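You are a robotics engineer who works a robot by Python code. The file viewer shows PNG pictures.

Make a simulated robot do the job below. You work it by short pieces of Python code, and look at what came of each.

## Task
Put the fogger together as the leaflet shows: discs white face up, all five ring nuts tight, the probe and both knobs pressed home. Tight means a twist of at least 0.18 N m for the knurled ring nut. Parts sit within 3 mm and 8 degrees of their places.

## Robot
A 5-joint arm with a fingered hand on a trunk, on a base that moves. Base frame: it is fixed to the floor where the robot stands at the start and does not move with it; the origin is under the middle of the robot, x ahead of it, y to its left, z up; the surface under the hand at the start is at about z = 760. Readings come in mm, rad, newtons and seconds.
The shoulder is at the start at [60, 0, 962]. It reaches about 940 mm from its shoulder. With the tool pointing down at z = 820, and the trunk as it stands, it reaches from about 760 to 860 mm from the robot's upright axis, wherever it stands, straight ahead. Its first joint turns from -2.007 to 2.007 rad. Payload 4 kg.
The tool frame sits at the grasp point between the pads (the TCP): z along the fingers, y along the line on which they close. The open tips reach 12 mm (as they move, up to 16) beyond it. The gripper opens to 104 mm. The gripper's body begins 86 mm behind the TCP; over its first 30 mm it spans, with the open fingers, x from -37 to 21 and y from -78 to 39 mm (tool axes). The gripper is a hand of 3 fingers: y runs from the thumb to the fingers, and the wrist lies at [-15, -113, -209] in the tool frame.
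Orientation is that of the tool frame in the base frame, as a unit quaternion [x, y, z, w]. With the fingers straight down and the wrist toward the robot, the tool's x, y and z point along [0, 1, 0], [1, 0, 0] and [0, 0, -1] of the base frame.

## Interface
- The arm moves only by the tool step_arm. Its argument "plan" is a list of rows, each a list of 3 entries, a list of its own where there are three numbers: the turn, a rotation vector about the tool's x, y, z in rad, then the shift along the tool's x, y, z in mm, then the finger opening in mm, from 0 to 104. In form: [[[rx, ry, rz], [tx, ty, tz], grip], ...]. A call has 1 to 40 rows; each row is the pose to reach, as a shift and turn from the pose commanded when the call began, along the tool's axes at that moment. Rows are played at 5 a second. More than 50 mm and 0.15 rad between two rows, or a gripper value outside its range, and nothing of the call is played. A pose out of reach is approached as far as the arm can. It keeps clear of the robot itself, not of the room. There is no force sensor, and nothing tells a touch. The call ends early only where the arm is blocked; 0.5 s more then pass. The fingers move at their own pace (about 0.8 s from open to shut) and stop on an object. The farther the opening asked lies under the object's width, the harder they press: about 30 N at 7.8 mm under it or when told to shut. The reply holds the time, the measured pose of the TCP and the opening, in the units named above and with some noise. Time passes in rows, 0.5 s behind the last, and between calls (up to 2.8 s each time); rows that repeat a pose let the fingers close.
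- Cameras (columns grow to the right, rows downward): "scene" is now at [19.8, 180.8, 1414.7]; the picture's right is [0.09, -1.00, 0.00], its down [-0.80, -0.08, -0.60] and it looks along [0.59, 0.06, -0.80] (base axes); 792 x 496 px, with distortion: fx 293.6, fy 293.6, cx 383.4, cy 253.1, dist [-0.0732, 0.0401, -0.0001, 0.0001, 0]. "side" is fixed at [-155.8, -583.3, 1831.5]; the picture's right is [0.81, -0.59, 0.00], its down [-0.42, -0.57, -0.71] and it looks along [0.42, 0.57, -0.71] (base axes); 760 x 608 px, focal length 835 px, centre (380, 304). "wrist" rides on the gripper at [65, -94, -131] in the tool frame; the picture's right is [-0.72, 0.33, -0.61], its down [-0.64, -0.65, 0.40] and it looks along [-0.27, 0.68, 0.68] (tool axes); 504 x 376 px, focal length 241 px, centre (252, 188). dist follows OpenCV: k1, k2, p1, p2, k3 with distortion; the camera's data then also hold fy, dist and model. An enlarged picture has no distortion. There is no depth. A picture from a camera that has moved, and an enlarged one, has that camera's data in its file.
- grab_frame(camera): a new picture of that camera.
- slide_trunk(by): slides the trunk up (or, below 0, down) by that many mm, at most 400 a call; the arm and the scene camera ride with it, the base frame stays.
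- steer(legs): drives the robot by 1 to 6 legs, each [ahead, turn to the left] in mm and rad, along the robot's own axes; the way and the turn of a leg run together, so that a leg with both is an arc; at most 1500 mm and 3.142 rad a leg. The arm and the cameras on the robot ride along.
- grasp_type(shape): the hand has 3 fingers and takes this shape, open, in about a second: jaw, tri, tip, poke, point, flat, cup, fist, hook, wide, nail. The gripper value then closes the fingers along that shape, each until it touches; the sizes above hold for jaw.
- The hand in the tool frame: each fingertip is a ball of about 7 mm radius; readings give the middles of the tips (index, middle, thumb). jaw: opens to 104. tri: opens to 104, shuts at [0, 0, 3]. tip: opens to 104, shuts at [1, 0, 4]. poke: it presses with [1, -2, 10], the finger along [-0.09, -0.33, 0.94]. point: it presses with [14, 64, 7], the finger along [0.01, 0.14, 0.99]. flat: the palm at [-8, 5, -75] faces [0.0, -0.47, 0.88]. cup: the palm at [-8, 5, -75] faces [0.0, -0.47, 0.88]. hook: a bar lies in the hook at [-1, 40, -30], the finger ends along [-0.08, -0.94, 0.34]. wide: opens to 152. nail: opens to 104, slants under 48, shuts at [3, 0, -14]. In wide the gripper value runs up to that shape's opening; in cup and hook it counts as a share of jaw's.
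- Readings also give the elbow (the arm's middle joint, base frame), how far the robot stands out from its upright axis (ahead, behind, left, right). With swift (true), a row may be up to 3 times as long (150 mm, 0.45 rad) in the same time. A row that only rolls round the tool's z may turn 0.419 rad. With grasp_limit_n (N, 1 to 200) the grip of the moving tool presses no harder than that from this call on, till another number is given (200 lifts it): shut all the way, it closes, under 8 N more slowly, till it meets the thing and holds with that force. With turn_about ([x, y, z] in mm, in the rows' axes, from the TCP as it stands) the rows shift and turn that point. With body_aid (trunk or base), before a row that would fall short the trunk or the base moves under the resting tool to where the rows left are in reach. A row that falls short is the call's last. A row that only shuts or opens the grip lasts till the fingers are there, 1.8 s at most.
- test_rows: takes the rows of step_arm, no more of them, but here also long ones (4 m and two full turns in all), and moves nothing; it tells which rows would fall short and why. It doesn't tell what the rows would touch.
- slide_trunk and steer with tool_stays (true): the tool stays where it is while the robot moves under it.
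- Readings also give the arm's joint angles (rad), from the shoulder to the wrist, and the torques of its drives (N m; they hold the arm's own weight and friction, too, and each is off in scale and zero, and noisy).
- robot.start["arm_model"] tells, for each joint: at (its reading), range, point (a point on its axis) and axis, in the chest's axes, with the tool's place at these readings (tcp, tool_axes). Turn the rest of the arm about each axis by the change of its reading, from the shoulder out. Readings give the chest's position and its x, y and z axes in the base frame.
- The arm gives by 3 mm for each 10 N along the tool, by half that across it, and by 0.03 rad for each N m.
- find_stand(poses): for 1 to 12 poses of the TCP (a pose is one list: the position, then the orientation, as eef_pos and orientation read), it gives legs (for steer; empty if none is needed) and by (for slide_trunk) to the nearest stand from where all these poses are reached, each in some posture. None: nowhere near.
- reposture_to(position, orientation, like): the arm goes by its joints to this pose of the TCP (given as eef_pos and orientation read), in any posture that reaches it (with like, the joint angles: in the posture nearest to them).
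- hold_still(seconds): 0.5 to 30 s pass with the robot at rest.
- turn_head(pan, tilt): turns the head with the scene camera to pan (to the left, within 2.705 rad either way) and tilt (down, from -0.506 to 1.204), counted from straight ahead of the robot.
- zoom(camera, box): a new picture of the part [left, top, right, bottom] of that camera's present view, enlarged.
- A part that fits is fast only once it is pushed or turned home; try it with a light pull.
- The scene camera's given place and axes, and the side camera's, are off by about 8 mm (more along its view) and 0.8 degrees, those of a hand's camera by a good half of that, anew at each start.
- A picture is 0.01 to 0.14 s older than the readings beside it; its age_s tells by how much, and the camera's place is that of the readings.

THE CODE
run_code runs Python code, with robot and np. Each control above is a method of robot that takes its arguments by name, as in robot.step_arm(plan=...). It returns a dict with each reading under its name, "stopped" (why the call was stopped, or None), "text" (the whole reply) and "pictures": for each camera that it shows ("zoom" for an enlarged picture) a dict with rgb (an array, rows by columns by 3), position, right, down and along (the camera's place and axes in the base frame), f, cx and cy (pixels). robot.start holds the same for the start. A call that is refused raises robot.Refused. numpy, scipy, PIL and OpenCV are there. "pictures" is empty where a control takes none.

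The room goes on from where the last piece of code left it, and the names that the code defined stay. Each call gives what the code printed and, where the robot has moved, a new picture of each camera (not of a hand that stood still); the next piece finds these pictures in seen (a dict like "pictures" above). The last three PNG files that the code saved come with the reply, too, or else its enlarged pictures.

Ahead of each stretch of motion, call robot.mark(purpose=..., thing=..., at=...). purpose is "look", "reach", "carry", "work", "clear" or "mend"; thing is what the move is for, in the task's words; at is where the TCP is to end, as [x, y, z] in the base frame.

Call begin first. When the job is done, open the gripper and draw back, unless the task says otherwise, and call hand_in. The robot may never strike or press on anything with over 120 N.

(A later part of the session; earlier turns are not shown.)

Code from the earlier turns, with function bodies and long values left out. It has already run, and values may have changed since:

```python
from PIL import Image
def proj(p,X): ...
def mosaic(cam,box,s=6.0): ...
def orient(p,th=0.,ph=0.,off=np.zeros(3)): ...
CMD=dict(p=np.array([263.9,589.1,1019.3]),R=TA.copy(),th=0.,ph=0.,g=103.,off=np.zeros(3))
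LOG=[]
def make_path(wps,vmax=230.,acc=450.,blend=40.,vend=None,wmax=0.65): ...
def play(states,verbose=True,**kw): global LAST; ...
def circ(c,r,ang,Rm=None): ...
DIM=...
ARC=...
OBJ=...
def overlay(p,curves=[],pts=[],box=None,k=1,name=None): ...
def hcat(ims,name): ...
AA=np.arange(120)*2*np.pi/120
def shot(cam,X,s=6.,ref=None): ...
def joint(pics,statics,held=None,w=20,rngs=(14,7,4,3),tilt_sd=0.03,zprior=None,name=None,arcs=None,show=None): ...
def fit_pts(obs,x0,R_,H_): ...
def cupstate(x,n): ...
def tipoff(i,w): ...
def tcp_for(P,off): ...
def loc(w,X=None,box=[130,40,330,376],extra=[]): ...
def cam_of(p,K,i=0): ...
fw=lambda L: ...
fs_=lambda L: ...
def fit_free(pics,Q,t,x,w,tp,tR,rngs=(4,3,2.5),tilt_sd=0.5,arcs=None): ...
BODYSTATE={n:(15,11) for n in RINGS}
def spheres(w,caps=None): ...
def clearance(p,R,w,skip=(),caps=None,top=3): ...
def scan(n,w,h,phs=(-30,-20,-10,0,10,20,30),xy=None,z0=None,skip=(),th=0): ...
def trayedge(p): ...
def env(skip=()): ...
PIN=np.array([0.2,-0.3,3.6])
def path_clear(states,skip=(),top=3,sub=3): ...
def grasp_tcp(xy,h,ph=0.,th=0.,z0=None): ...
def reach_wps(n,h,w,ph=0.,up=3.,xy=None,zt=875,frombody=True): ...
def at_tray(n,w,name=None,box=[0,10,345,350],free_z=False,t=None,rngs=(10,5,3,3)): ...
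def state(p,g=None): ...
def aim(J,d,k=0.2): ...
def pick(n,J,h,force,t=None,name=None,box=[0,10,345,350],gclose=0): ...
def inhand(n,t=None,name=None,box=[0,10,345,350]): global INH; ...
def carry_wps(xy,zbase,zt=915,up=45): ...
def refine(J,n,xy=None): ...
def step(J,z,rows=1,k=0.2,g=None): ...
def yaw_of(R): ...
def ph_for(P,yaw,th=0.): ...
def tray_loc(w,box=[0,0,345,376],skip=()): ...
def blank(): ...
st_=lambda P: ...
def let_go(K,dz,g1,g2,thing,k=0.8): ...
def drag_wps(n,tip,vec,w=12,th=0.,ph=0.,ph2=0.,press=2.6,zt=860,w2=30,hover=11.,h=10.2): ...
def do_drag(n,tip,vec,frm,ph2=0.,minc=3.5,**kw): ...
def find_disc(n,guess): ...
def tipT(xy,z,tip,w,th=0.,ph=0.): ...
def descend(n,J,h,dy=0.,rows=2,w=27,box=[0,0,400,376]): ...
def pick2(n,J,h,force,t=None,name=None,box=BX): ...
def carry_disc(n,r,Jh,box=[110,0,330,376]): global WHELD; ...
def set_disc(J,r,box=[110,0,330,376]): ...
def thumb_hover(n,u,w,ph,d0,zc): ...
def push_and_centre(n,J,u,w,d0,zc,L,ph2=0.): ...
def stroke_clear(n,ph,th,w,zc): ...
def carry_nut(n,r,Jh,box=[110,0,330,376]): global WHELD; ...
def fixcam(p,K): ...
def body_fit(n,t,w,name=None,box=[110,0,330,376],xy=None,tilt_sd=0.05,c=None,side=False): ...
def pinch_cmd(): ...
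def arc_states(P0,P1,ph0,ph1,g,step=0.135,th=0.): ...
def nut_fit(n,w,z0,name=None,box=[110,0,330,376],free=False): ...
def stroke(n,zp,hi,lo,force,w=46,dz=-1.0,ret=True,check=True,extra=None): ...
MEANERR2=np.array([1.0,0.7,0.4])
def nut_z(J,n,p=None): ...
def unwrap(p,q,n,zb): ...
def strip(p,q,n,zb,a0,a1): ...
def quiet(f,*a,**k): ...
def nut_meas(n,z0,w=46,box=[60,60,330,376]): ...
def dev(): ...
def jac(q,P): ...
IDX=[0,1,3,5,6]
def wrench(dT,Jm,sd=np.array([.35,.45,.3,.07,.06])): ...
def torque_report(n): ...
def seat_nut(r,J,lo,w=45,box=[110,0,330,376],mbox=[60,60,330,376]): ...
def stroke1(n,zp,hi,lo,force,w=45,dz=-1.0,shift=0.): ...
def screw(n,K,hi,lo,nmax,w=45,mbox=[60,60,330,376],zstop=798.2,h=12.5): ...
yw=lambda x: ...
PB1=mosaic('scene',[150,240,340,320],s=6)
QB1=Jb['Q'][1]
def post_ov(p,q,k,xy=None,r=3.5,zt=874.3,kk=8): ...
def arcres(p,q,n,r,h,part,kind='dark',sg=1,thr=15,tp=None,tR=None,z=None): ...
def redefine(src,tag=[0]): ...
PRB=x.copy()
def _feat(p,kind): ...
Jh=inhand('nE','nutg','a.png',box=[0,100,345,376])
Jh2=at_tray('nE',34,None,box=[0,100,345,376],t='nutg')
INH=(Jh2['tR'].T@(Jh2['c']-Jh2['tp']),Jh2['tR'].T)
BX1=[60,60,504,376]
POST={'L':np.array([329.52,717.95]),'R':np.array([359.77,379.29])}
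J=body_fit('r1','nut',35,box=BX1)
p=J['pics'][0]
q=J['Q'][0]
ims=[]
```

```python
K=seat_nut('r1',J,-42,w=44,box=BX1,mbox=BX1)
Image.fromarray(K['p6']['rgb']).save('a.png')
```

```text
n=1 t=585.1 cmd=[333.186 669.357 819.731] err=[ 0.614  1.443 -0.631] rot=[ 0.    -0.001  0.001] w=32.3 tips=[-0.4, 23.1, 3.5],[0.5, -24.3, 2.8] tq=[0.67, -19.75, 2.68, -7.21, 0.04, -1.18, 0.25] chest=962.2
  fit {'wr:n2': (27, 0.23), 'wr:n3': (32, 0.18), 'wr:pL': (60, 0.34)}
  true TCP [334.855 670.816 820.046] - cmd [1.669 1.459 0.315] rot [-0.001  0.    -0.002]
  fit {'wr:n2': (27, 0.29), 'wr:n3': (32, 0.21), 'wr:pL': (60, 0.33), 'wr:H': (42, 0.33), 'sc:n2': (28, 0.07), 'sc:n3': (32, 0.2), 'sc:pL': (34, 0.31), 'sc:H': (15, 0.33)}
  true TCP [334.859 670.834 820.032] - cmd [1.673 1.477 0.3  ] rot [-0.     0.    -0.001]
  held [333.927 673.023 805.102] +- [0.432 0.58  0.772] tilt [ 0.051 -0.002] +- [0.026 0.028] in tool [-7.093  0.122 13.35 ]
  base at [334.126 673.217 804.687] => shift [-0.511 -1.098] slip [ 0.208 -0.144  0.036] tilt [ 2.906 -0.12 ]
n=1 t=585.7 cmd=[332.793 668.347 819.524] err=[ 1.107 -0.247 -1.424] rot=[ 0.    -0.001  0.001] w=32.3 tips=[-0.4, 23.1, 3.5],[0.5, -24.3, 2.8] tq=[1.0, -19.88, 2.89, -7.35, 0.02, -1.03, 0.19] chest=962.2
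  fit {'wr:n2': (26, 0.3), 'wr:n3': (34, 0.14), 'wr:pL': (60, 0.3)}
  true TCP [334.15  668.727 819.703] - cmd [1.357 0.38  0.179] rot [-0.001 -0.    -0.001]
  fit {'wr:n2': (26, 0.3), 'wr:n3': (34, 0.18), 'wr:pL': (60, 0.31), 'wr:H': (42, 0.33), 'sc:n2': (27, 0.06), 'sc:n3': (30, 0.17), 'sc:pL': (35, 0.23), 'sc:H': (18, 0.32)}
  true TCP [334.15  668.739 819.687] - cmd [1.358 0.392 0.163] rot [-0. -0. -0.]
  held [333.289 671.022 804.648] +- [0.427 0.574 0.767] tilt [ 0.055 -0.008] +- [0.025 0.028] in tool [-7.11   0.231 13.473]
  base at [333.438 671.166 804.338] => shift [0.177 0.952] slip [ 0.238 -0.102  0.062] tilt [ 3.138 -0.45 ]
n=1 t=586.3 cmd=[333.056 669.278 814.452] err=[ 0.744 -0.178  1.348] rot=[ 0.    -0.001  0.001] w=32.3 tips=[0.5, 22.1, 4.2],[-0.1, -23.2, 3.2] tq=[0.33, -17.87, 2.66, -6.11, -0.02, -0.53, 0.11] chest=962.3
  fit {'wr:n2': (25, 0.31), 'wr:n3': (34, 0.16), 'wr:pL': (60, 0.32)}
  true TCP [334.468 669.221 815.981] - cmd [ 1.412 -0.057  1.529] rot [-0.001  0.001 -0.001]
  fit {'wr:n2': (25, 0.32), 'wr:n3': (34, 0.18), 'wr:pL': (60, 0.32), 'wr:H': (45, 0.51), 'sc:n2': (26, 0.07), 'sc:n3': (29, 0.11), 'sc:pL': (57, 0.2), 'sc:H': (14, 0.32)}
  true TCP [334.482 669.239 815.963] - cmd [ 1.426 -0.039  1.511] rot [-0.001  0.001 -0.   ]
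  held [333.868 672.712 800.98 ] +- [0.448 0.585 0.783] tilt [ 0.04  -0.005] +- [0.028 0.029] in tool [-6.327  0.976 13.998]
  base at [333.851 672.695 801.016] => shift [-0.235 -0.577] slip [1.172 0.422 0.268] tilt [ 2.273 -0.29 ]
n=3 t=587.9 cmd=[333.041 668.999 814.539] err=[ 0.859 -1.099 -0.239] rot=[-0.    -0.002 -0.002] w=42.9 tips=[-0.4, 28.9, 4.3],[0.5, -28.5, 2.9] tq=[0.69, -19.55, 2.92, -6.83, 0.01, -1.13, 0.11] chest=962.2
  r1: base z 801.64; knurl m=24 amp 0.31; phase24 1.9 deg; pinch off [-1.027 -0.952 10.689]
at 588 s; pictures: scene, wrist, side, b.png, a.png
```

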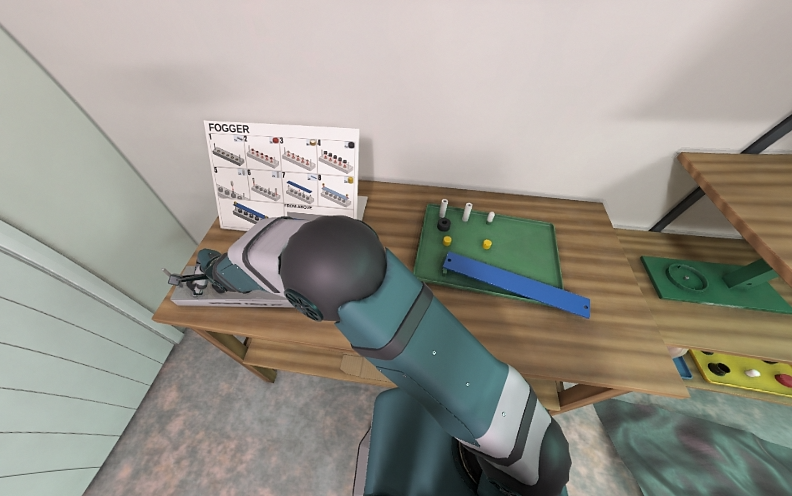

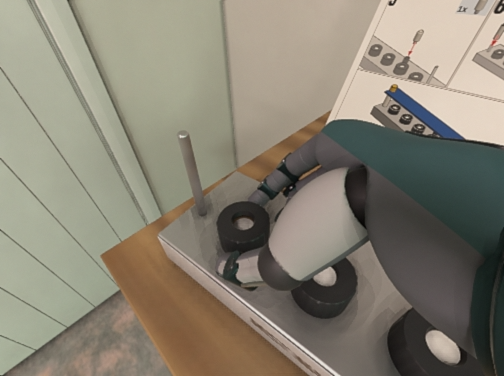

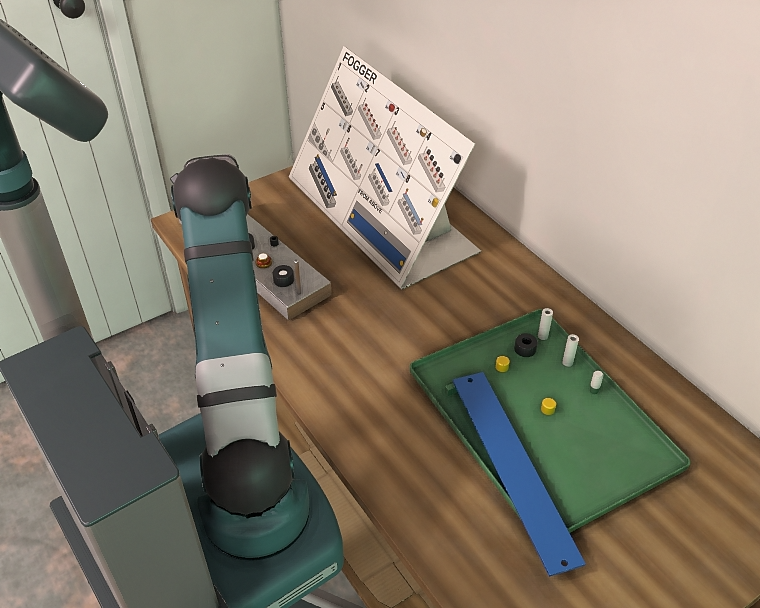

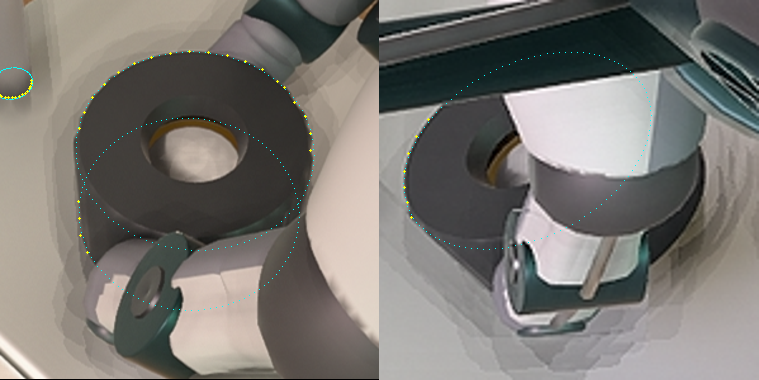

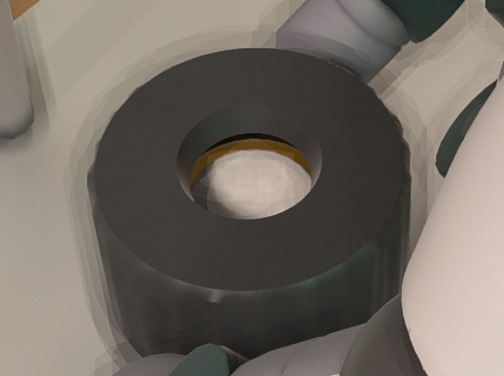

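```python
print(stroke_clear('r1',np.radians(-0.5),0,44,812))
K=screw('r1',K,-0.5,-40,8,w=44,h=13,mbox=BX1)
Image.fromarray(K['p6']['rgb']).save('a.png')
```

```text
((3.5, 'L', 3), np.float64(8.3), np.float64(7.3), np.float64(65.94137008425615))
  r1: base z 801.38; knurl m=24 amp 0.39; phase24 8.0 deg; pinch off [ 0.453  0.376 12.318]
  r1: base z 801.19; knurl m=24 amp 0.47; phase24 11.5 deg; pinch off [ 0.564 -0.294 12.324]
  r1: base z 801.09; knurl m=24 amp 0.40; phase24 4.3 deg; pinch off [ 0.33  -1.564 12.351]
  r1: base z 800.93; knurl m=24 amp 0.32; phase24 11.3 deg; pinch off [ 1.26  -0.769 11.203]
  r1: base z 800.71; knurl m=24 amp 0.31; phase24 14.7 deg; pinch off [ 0.375 -0.204 11.793]
  r1: base z 800.58; knurl m=24 amp 0.49; phase24 5.9 deg; pinch off [ 0.172 -0.735 11.524]
  r1: base z 800.40; knurl m=24 amp 0.36; phase24 1.1 deg; pinch off [ 1.804 -1.389 13.099]
  r1: base z 800.23; knurl m=24 amp 0.38; phase24 8.6 deg; pinch off [ 0.242  0.431 12.67 ]
at 634 s; pictures: scene, wrist, side, a.png
```

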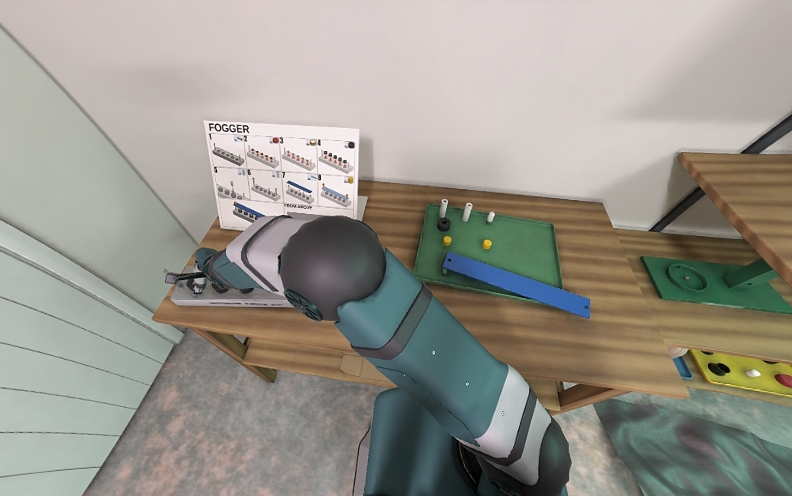

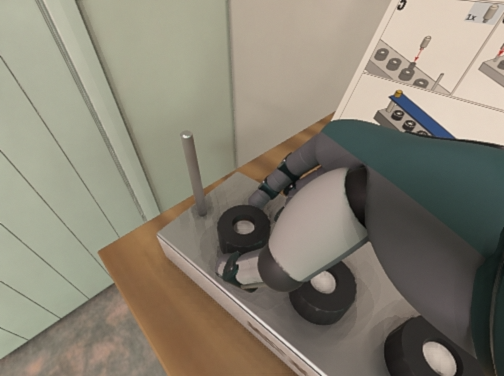

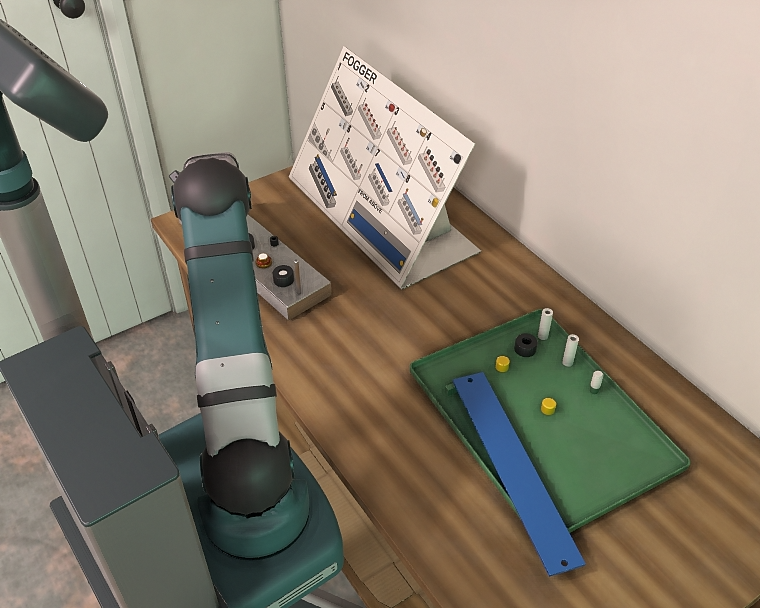

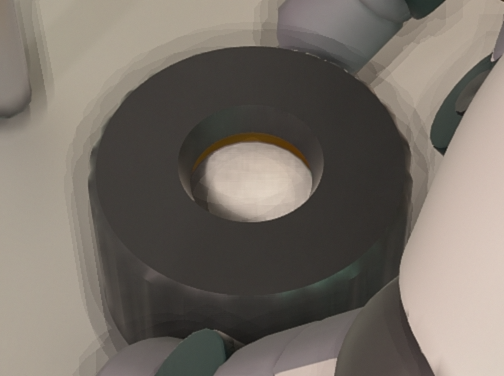

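```python
K=screw('r1',K,-0.5,-40,15,w=44,h=13,mbox=BX1)
Image.fromarray(K['p6']['rgb']).save('a.png')
```

```text
r1: base z 800.08; knurl m=24 amp 0.43; phase24 12.4 deg; pinch off [ 1.094 -0.621 13.547]
  r1: base z 799.91; knurl m=24 amp 0.36; phase24 3.8 deg; pinch off [ 1.009 -0.164 12.532]
  r1: base z 799.73; knurl m=24 amp 0.46; phase24 9.0 deg; pinch off [ 0.743 -0.739 11.672]
  r1: base z 799.63; knurl m=22 amp 0.36; phase24 11.6 deg; pinch off [ 0.901 -0.636 11.678]
  r1: base z 799.44; knurl m=22 amp 0.27; phase24 4.2 deg; pinch off [ 1.945 -0.449 12.605]
  r1: base z 799.27; knurl m=24 amp 0.40; phase24 9.4 deg; pinch off [ 0.419 -0.713 12.289]
  r1: base z 799.10; knurl m=24 amp 0.39; phase24 12.7 deg; pinch off [ 0.513 -1.164 12.803]
  r1: base z 798.92; knurl m=24 amp 0.29; phase24 4.0 deg; pinch off [ 0.92  -0.683 12.88 ]
  r1: base z 798.75; knurl m=24 amp 0.38; phase24 9.2 deg; pinch off [ 0.31  -0.506 12.602]
  r1: base z 798.60; knurl m=22 amp 0.40; phase24 13.0 deg; pinch off [ 0.395 -0.574 12.983]
  r1: base z 798.42; knurl m=24 amp 0.38; phase24 4.6 deg; pinch off [ 0.226 -0.29  12.089]
  r1: base z 798.31; knurl m=24 amp 0.33; phase24 14.8 deg; pinch off [ 0.849 -1.703 12.599]
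  r1: base z 798.17; knurl m=24 amp 0.44; phase24 6.7 deg; pinch off [ 0.708 -0.623 11.323]
  r1: base z 797.94; knurl m=24 amp 0.28; phase24 10.5 deg; pinch off [ 0.571 -0.338 13.343]
  near the seat
at 716 s; pictures: scene, wrist, side, a.png
```

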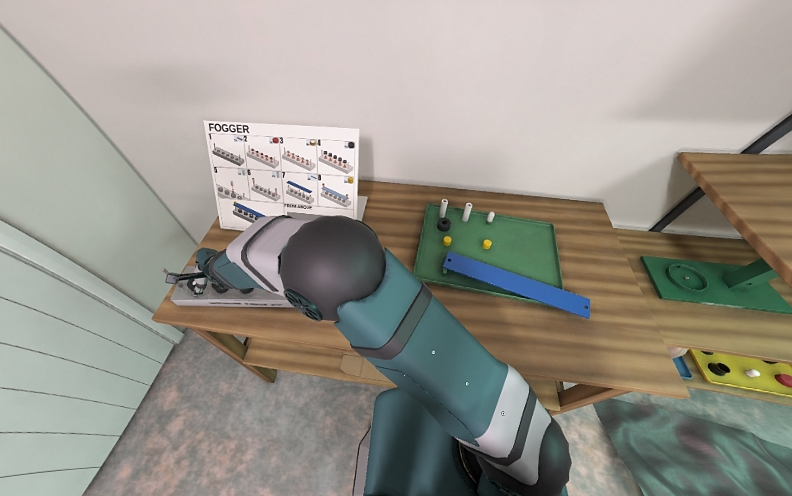

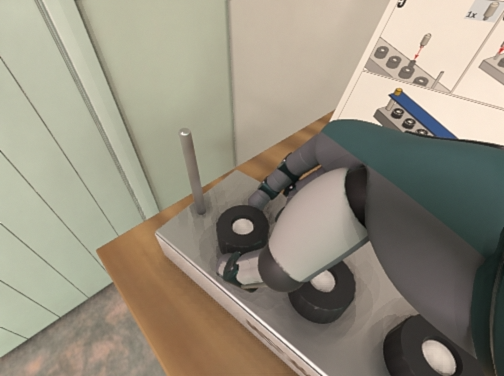

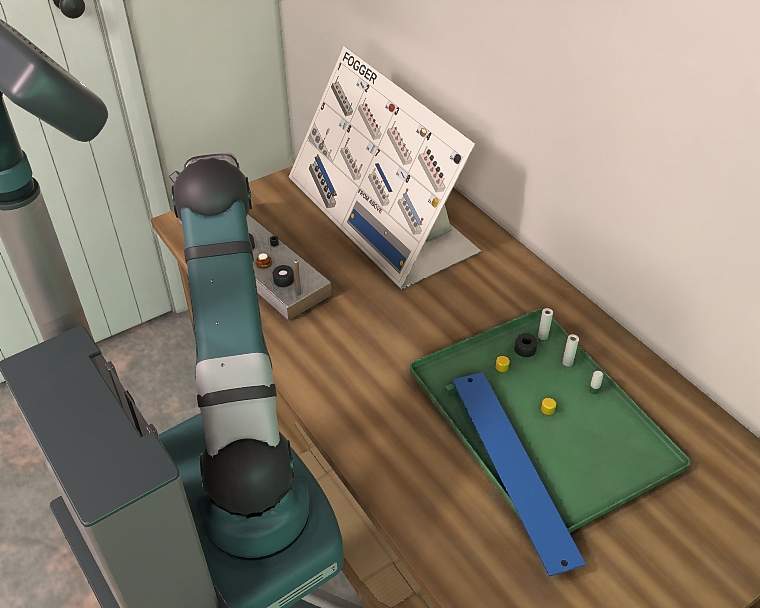

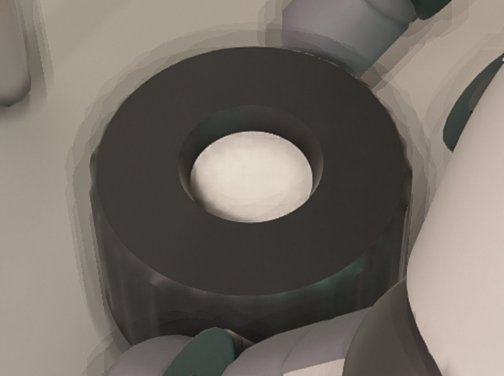

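```python
redefine('''def yawdev(box,w):
    K=quiet(joint,[mosaic('wrist',box,s=3.5)],dict(wrist=STAT),w=w,rngs=(16,8,4,3))
    return Rot.from_matrix(K['tR']@CMD['R'].T).as_rotvec()[2]
''')
redefine('''def snug(n,K,hi,lo,box,nmax=3,w=44,h=12.5):
    for i in range(nmax):
        got=[]
        stroke(n,K['z']+h,hi,lo,19,w=w,dz=-0.3,extra=lambda: got.append(yawdev(box,33))); torque_report(n)
        K=nut_meas(n,K['z'],box=box); y0=yawdev(box,w); j7=LOG[-2]['joint torques'][6]-0.17
        print(f'  by camera: wrist gave {got[0]-y0:.4f} rad -> {(got[0]-y0)/0.03:.2f} N m; last joint +{j7:.2f}')
        if got[0]-y0>0.006 or j7>0.17: break
    return K
''')
K=snug('r1',K,-1,-36,BX1)
Image.fromarray(K['p6']['rgb']).save('a.png')
```

```text
n=9 t=721.7 cmd=[333.913 669.522 812.532] err=[0.087 0.478 1.068] rot=[-0.006  0.006 -0.003] w=31.0 tips=[-1.1, 22.1, 2.4],[-0.4, -23.3, 3.0] tq=[1.82, -18.83, 3.29, -5.73, 0.04, -0.9, 0.3] chest=962.2
  stroke: gripped at 32.7 t 723.0
  twist from drives 0.22+-0.13 N m; wrist gave -0.0012 rad (after release -0.0013) -> 0.00 N m; force [-1.327  0.437  1.527]
  r1: base z 797.75; knurl m=24 amp 0.38; phase24 5.5 deg; pinch off [ 1.145 -0.808 12.567]
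  by camera: wrist gave 0.0004 rad -> 0.01 N m; last joint +0.13
n=9 t=728.2 cmd=[333.913 669.522 812.343] err=[-2.113 -0.122 -0.243] rot=[ 0.001 -0.001 -0.002] w=31.5 tips=[0.1, 22.1, 4.0],[-2.6, -23.5, 2.5] tq=[-0.1, -19.53, 2.58, -6.51, 0.02, -0.64, 0.22] chest=962.2
  stroke: gripped at 33.1 t 729.3
  twist from drives 0.05+-0.13 N m; wrist gave 0.0021 rad (after release -0.0011) -> 0.10 N m; force [ 2.371  1.84  -0.568]
  r1: base z 797.74; knurl m=24 amp 0.39; phase24 6.1 deg; pinch off [-0.197 -0.923 12.404]
  by camera: wrist gave 0.0052 rad -> 0.17 N m; last joint +0.05
n=9 t=735.0 cmd=[333.913 669.522 812.337] err=[-1.613  0.578  0.963] rot=[-0.     0.001 -0.007] w=30.6 tips=[0.0, 23.2, 4.0],[-2.9, -22.3, 1.8] tq=[0.78, -19.13, 2.95, -6.5, 0.0, -0.65, 0.31] chest=962.2
  stroke: gripped at 33.2 t 736.2
  twist from drives 0.24+-0.13 N m; wrist gave 0.0053 rad (after release -0.0005) -> 0.19 N m; force [1.353 1.869 0.022]
  r1: base z 797.73; knurl m=24 amp 0.40; phase24 0.4 deg; pinch off [ 1.165 -0.685 13.098]
  by camera: wrist gave 0.0044 rad -> 0.15 N m; last joint +0.14
at 736 s; pictures: scene, wrist, side, a.png
```

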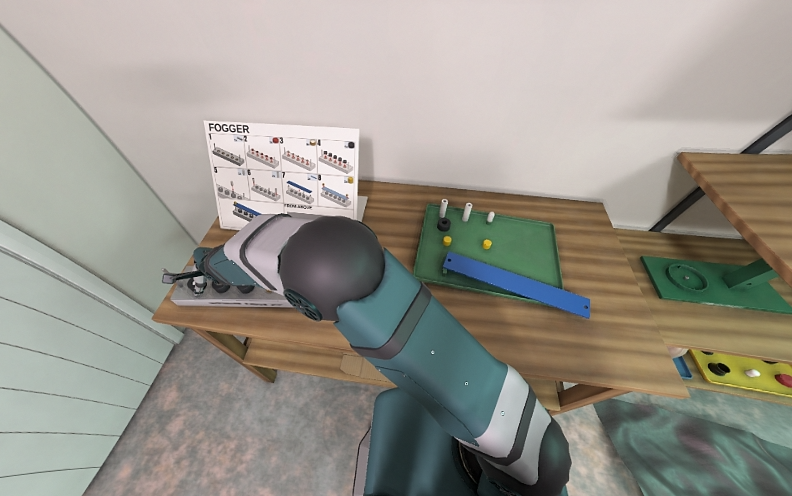

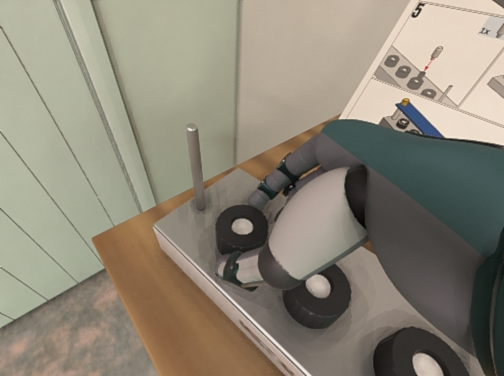

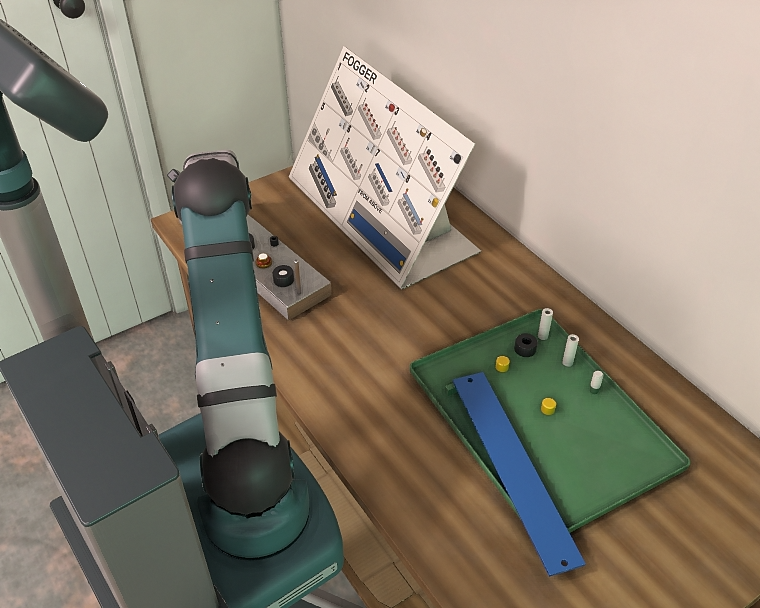

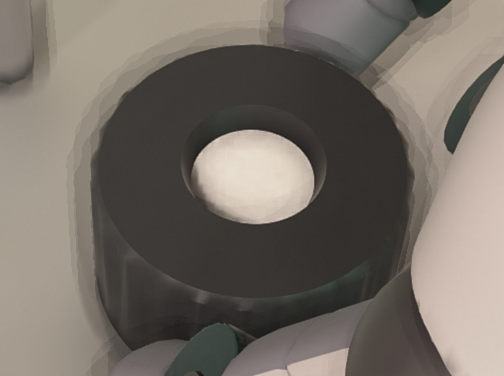

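```python
K0=K; got=[]
stroke('r1',K['z']+12.5,-1,-36,30,w=44,dz=-0.2,extra=lambda: got.append(yawdev(BX1,33))); torque_report('r1')
K=nut_meas('r1',K['z'],box=BX1); y0=yawdev(BX1,44); print(got[0]-y0)
hcat([Image.fromarray(np.clip(k['p6']['rgb'].astype(float)*2.6,0,255).astype(np.uint8)).resize((756,564),Image.LANCZOS) for k in (K0,K)],'a.png')
```

```text
n=9 t=742.3 cmd=[333.913 669.522 812.428] err=[-4.213  1.178  0.572] rot=[ 0.005 -0.007 -0.009] w=25.5 tips=[1.0, 23.9, 5.0],[-5.4, -19.7, 1.9] tq=[-2.88, -22.43, 3.23, -8.16, 0.04, -1.75, 0.78] chest=962.2
  stroke: gripped at 26.7 t 744.1
  twist from drives 0.64+-0.13 N m; wrist gave 0.0103 rad (after release 0.0010) -> 0.31 N m; force [ 5.916 -1.637 -4.032]
  r1: base z 797.67; knurl m=24 amp 0.43; phase24 12.6 deg; pinch off [-0.102  0.323 13.587]
0.010075421634282097
at 744 s; pictures: scene, wrist, side, a.png
```

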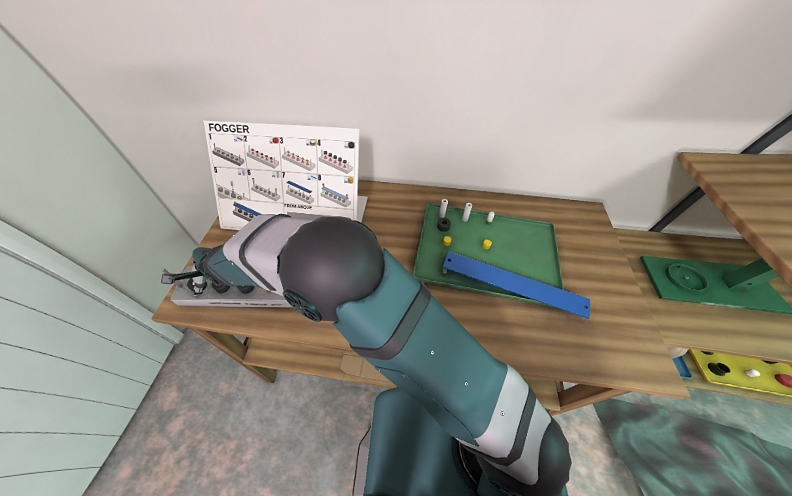

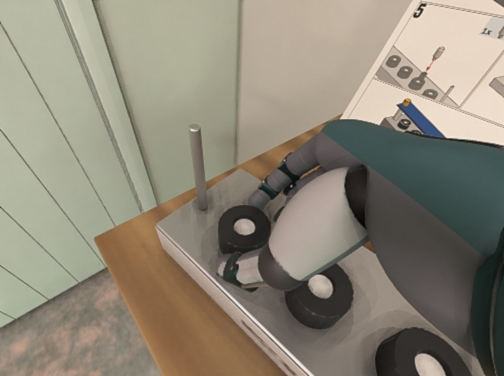

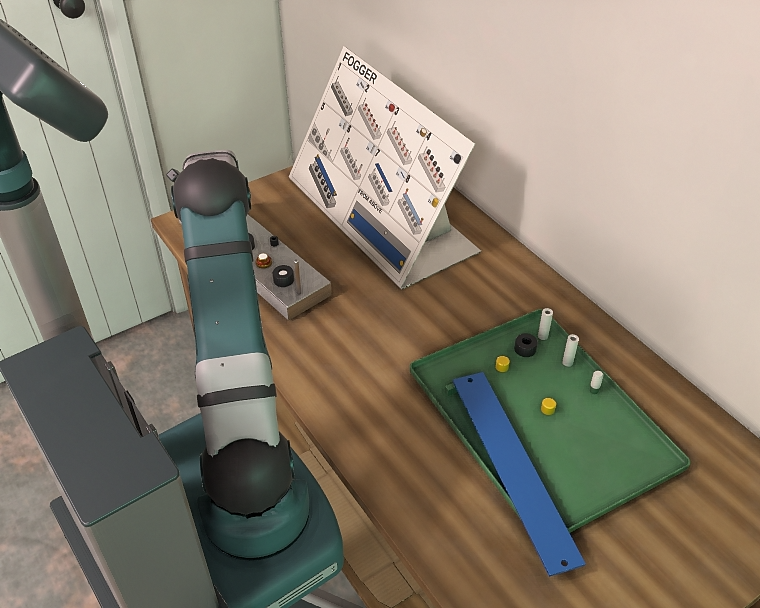

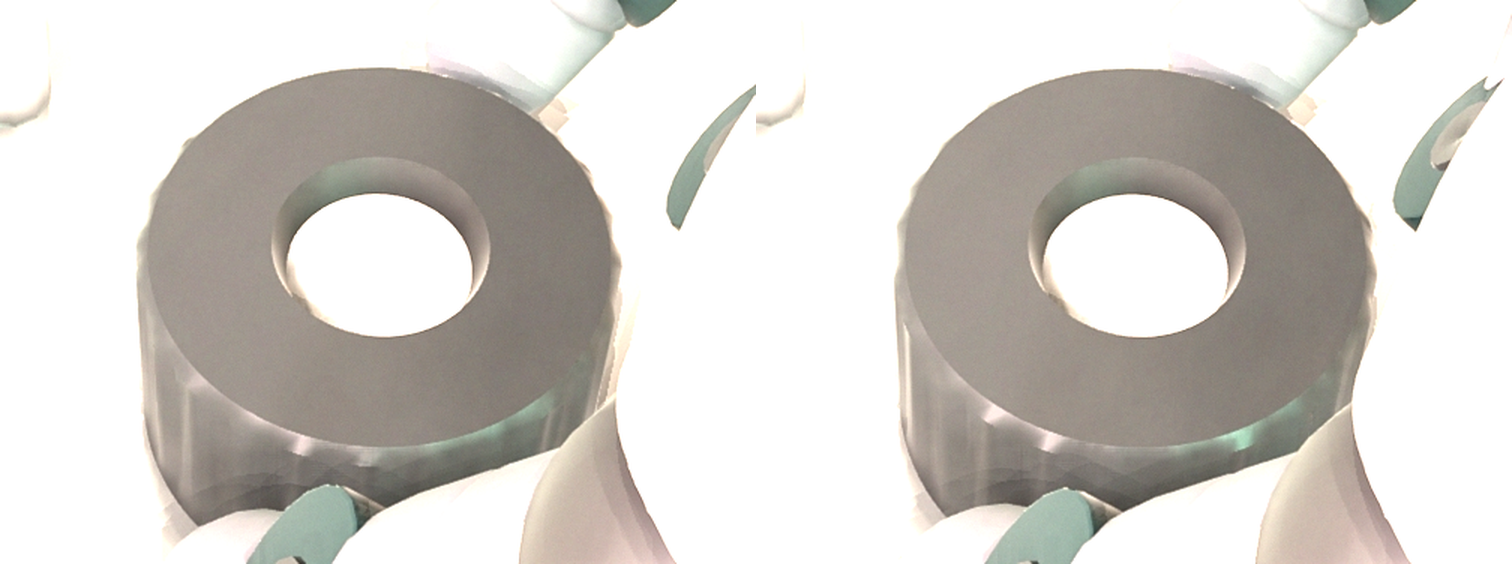

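```python
def est(t,n,lo_t,hi_t):
    l=[x for x in LOG if abs(x['time_s']-t)<0.05][0]
    L=[x for x in LOG if lo_t<x['time_s']<hi_t and x['width']>42 and np.abs(np.array(x['joint angles'])-l['joint angles']).max()<0.09]
    T0=np.array([x['joint torques'] for x in L])[:,IDX]; dT=np.array(l['joint torques'])[IDX]-T0.mean(0)
    x,sd=wrench(dT,jac(l['joint angles'],np.r_[OBJ[n]['xy'],809])); print(n,t,len(L),'Tz %.2f+-%.2f'%(x[5],sd[5]),'F',x[:3],'dT',dT,'tips',l['fingertips'][0][0],l['fingertips'][2][0])
for a in((314.9,'r2',200,323),(320.8,'r2',200,323),(433.0,'r3',335,444),(441.5,'r3',335,444),(555.8,'r5',455,573),(563.7,'r5',455,573),(571.1,'r5',455,573),(721.7,'r1',587,745),(728.2,'r1',587,745),(735.0,'r1',587,745),(742.3,'r1',587,745)): est(*a)
blank()
```

```text
r2 314.9 14 Tz 0.44+-0.13 F [2.789 2.204 0.985] dT [-0.649  1.143  1.777  0.701  0.209] tips 0.6 -3.3
r2 320.8 14 Tz 0.36+-0.13 F [1.863 0.192 2.103] dT [-0.729  1.533  1.547  0.481  0.179] tips 1.7 -5.7
r3 433.0 13 Tz 0.21+-0.13 F [-0.896  1.508  2.213] dT [1.133 1.474 0.715 0.682 0.035] tips 0.1 -1.0
r3 441.5 13 Tz 0.66+-0.13 F [ 2.041  7.087 -1.639] dT [1.563 0.034 2.185 0.962 0.295] tips 2.4 3.4
r5 555.8 17 Tz -0.03+-0.11 F [-2.683  0.946 -0.039] dT [ 1.399 -0.149 -0.547 -0.156 -0.048] tips -0.7 0.1
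r5 563.7 17 Tz 0.10+-0.11 F [ 0.429  2.669 -1.49 ] dT [ 0.709 -0.399  0.393  0.264  0.022] tips -0.9 -0.6
r5 571.1 17 Tz 0.34+-0.11 F [ 2.384 -5.703  0.747] dT [-2.371 -0.039 -1.167 -0.436  0.422] tips 0.6 -4.2
r1 721.7 26 Tz 0.30+-0.13 F [-0.659  1.214  0.915] dT [1.082 0.601 1.217 0.185 0.135] tips -1.1 -0.4
r1 728.2 26 Tz 0.14+-0.13 F [ 2.458  2.474 -0.988] dT [-0.838 -0.099  0.437  0.445  0.055] tips 0.1 -2.6
r1 735.0 26 Tz 0.29+-0.13 F [ 1.239  2.123 -0.269] dT [0.042 0.301 0.447 0.435 0.145] tips 0.0 -2.9
r1 742.3 24 Tz 0.69+-0.13 F [ 5.679 -1.816 -4.028] dT [-3.637 -2.981 -1.218 -0.665  0.621] tips 1.0 -5.4
at 744 s; pictures: a.png
```

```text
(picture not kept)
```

```python
OBJ['n1']=dict(t='nuts',xy=OBJ['r1']['xy'].copy(),z=797.92); BODYSTATE['r1']=(19,21)
def hop(n,ph,w,zp=810.3,up=24,skip=()):
    P=np.r_[OBJ[n]['xy'],zp]-MEANERR2; e=P-orient(P,0,np.radians(ph),PIN)@PIN; p0=CMD['p']
    st=make_path([dict(p=p0+[0,0,up+8],v=120,b=12,g=w),dict(p=e+[0,0,up+8],ph=np.radians(ph),b=12),dict(p=e,v=70)])
    return st,e
st,e=hop('r2',-3,48); print(len(st),path_clear(st,top=4))
print([stroke_clear('r2',np.radians(a),0,48,810)[0] for a in(-35,-20,-3)])
robot.mark(purpose='reach',thing='ring nut',at=e.tolist())
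play(st); STAT=['n1','n3','pL']; BX2=[60,0,400,376]
Kr=joint([mosaic('wrist',BX2,s=3.5)],dict(wrist=STAT+['n2']),w=48,rngs=(14,7,3)); print(Kr['tp']+Kr['tR']@PIN-np.r_[OBJ['r2']['xy'],797.7]); blank()
```

```text
11 [(2.5, 'r1', 0), (4.4, 'r2', 0), (10.7, 'r3', 7), (33.0, 'L', 0)]
[(12.9, 'r3', 12), (15.5, 'r3', 7), (10.3, 'r1', 1)]
n=11 t=746.8 cmd=[338.605 609.674 813.485] err=[-0.505  1.026  0.215] rot=[ 0.001 -0.001 -0.003] w=47.7 tips=[0.9, 31.5, 4.0],[0.1, -32.1, 2.4] tq=[0.61, -19.17, 2.84, -7.19, 0.06, -0.85, 0.21] chest=962.2
  fit {'wr:n1': (60, 0.11), 'wr:n3': (60, 0.13), 'wr:pL': (61, 0.28), 'wr:n2': (40, 0.14)}
  true TCP [339.958 611.613 813.291] - cmd [ 1.354  1.939 -0.194] rot [ 0.    -0.002 -0.005]
[ 0.36   1.232 12.005]
at 747 s; pictures: scene, wrist, side, a.png
```

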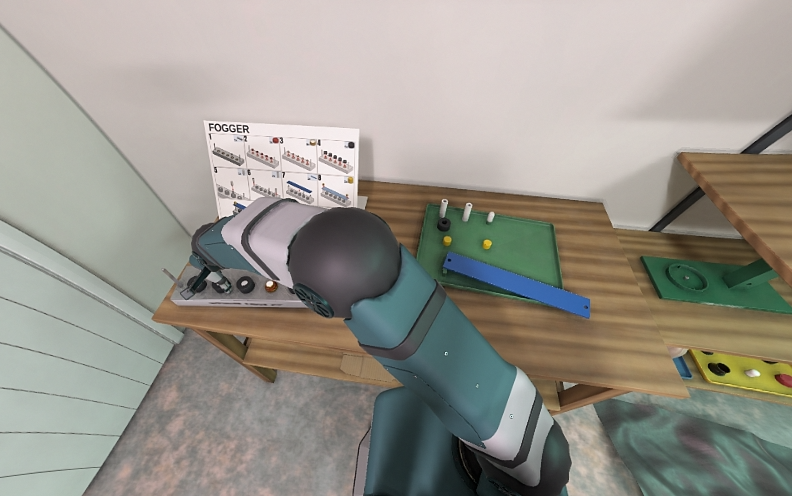

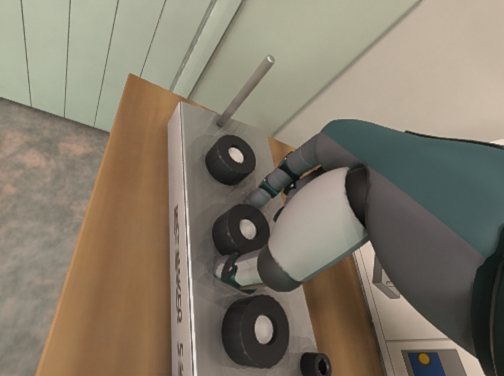

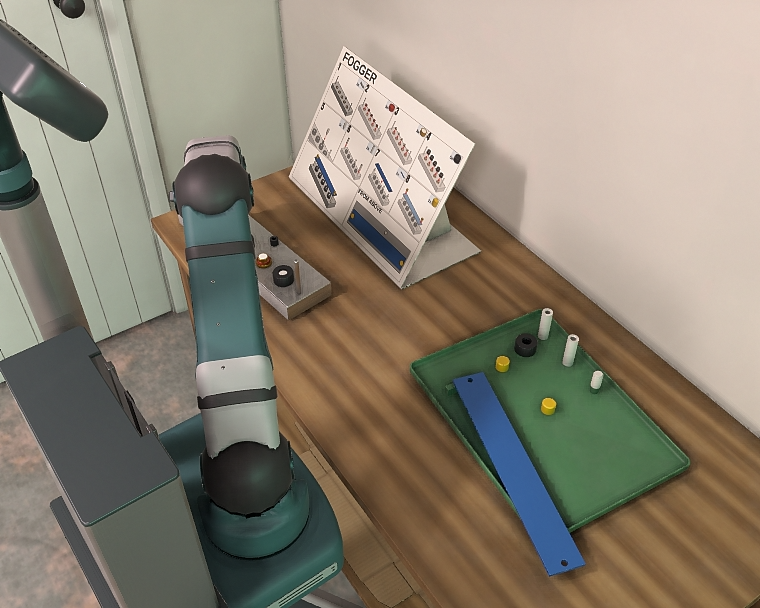

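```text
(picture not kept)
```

```python
K0=nut_meas('r2',797.75,box=BX2); got=[]
robot.mark(purpose='work',thing='ring nut',at=CMD['p'].tolist())
BX3=[60,60,504,376]
stroke('r2',810.3,-3,-32,30,w=47,dz=-0.2,ret=False,extra=lambda: got.append(yawdev(BX3,33))); torque_report('r2')
K=nut_meas('r2',K0['z'],box=BX3); y0=yawdev(BX3,47); print(got[0]-y0)
Image.fromarray(K['p6']['rgb']).save('a.png')
```

```text
r2: base z 797.92; knurl m=21 amp 0.30; phase24 6.2 deg; pinch off [ 0.349  1.25  11.807]
n=7 t=750.1 cmd=[339.333 607.897 812.647] err=[-4.633  6.503 -0.147] rot=[ 0.004 -0.003 -0.012] w=27.9 tips=[3.5, 21.9, 4.9],[-3.9, -21.0, 1.7] tq=[3.26, -18.52, 3.02, -5.02, -0.04, -0.32, 0.38] chest=961.2
  stroke: gripped at 29.2 t 751.4
  twist from drives 0.62+-0.12 N m; wrist gave 0.0125 rad (after release 0.0031) -> 0.31 N m; force [ 0.097  7.459 -1.948]
  r2: base z 797.79; knurl m=25 amp 0.24; phase24 14.2 deg; pinch off [ 0.765 -0.461 12.73 ]
0.011367009880401709
at 751 s; pictures: scene, wrist, side, a.png
```

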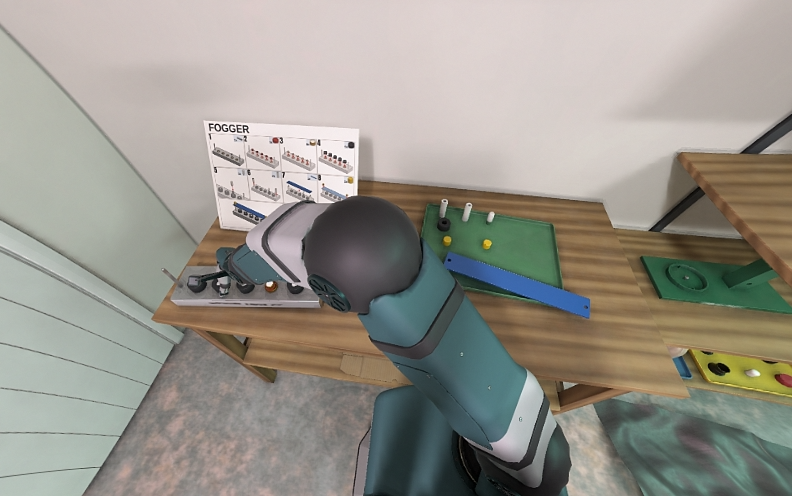

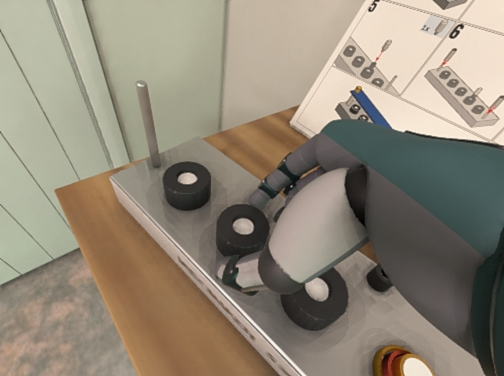

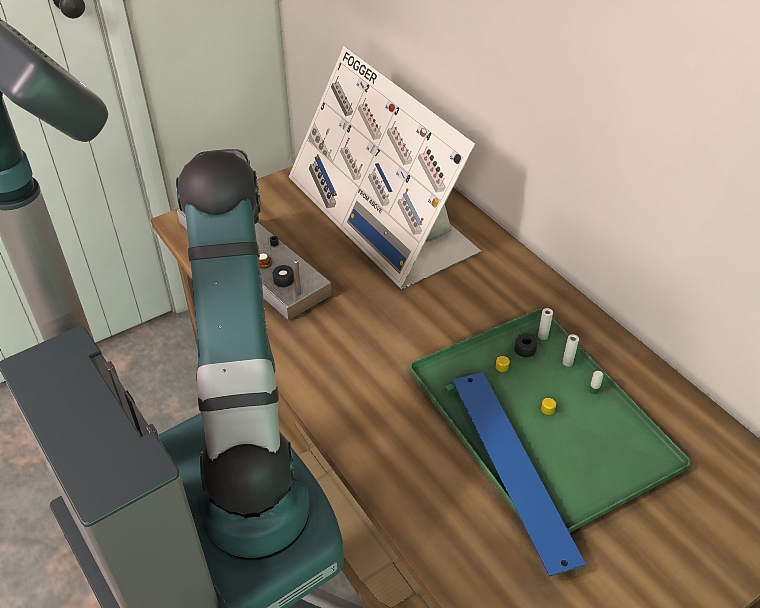

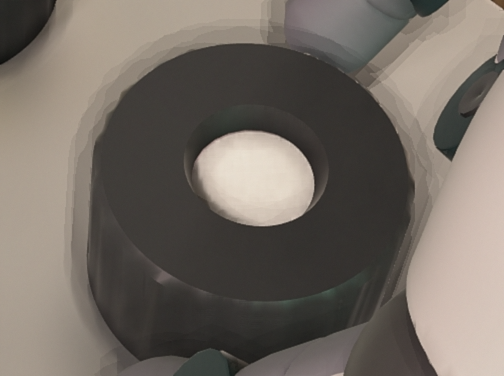

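```python
st=make_path(reach_wps('nB',16,46,np.radians(-28),up=4)); print(len(st),path_clear(st,skip=('nB','r2')))
assert path_clear(st,skip=('nB','r2'))[0][0]>4
robot.mark(purpose='reach',thing='ring nut',at=[616.9,61.6,780])
play(st); J=at_tray('nB',46,'a.png',t='nutg')
```

```text
22 [(11.4, 'kA', 7), (11.7, 'tA', 0), (12.9, 'tB', 3)]
n=22 t=756.3 cmd=[615.735  59.201 783.377] err=[-0.035 -0.301 -0.277] rot=[-0.002  0.002  0.001] w=46.8 tips=[0.0, 31.5, 3.8],[0.0, -30.7, 3.0] tq=[0.6, -13.9, 3.25, -5.52, -0.04, -1.14, 0.17] chest=961.7
  fit {'wr:tA': (67, 0.17), 'wr:kA': (64, 0.4), 'wr:H': (41, 0.66), 'si:H': (21, 0.34), 'sc:H': (29, 0.58)}
  true TCP [617.358  60.189 782.697] - cmd [ 1.623  0.988 -0.68 ] rot [-0.001  0.001 -0.001]
  held [617.194  61.647 764.499] +- [0.2   0.125 0.167] tilt [-0.  0.] +- [0.003 0.003] in tool [-7.513 -0.891 16.616]
at 756 s; pictures: scene, wrist, side, a.png
```

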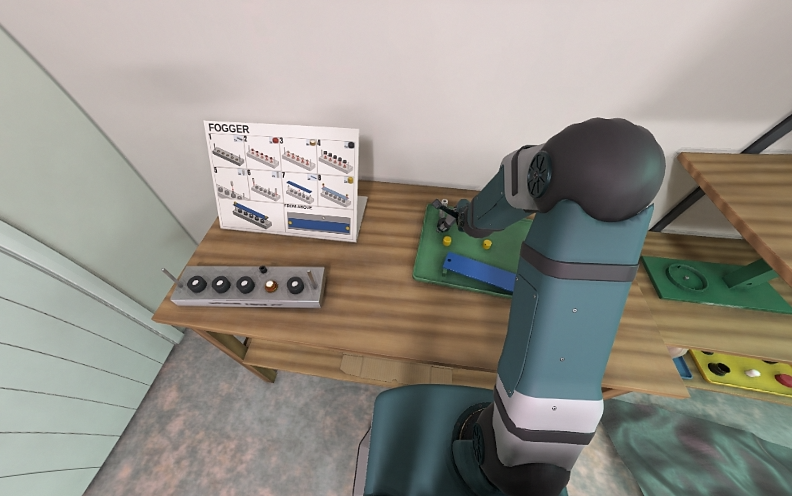

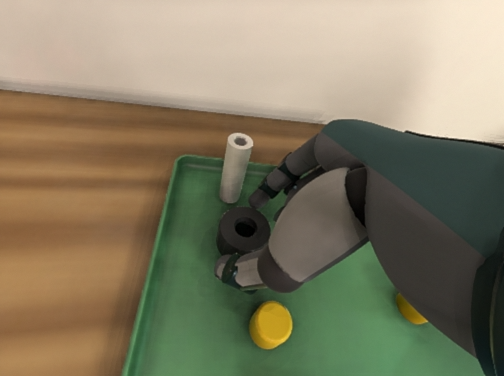

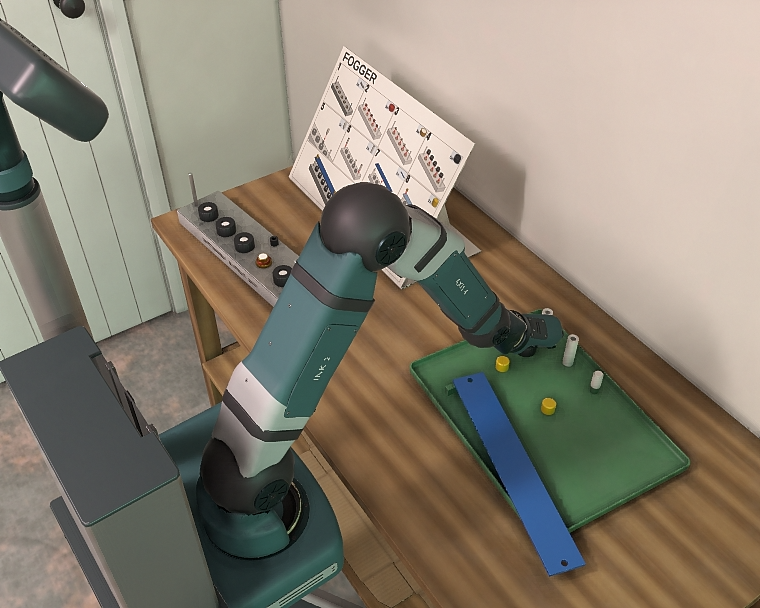

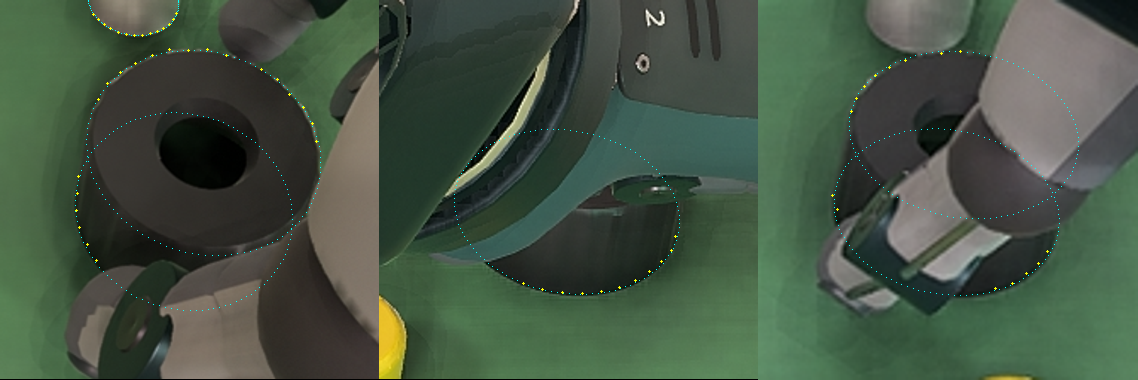

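```python
ref=fixcam(robot.grab_frame(camera='wrist')['pictures']['wrist'],J)
PTA=shot('wrist',np.r_[OBJ['tA']['xy'],800],4,ref); QTA=cam_of(PTA,J); PKA=shot('wrist',np.r_[OBJ['kA']['xy'],773],6,ref); QKA=cam_of(PKA,J)
a=overlay(PTA,[(proj(QTA,circ(np.r_[OBJ['tA']['xy'],DIM['floor']+h],r,AA)),'red') for h,r in((0,9),(59.73,9),(59.73,4.6))],box=(140,0,370,376),k=2)
b=overlay(PKA,[(proj(QKA,circ(np.r_[OBJ['kA']['xy'],DIM['floor']+h],r,AA)),'red') for h,r in((0,11),(16.36,11))],box=(60,0,440,376),k=2)
hcat([a,b],'b.png')
Jh=pick('nB',J,16,10,name='a.png')
```

```text
n=2 t=757.8 cmd=[615.135  58.961 780.319] err=[-0.135  0.039 -1.119] rot=[-0.001  0.002  0.001] w=31.9 tips=[0.5, 22.1, 3.7],[-0.6, -25.1, 2.6] tq=[0.79, -14.54, 2.84, -5.85, 0.07, -0.99, 0.16] chest=961.7
  fit {'wr:tA': (69, 0.21), 'wr:kA': (70, 0.34), 'wr:H': (35, 0.55), 'si:H': (16, 0.09), 'sc:H': (22, 0.35)}
  true TCP [616.103  58.999 779.781] - cmd [ 0.968  0.037 -0.538] rot [-0.002  0.    -0.001]
  held [616.762  61.885 764.198] +- [0.335 0.153 0.287] tilt [ 0.005 -0.013] +- [0.018 0.026] in tool [-4.815 -0.882 15.088]
  grip: lateral 0.97 h 16.10
at 758 s; pictures: scene, wrist, side, b.png, a.png
```

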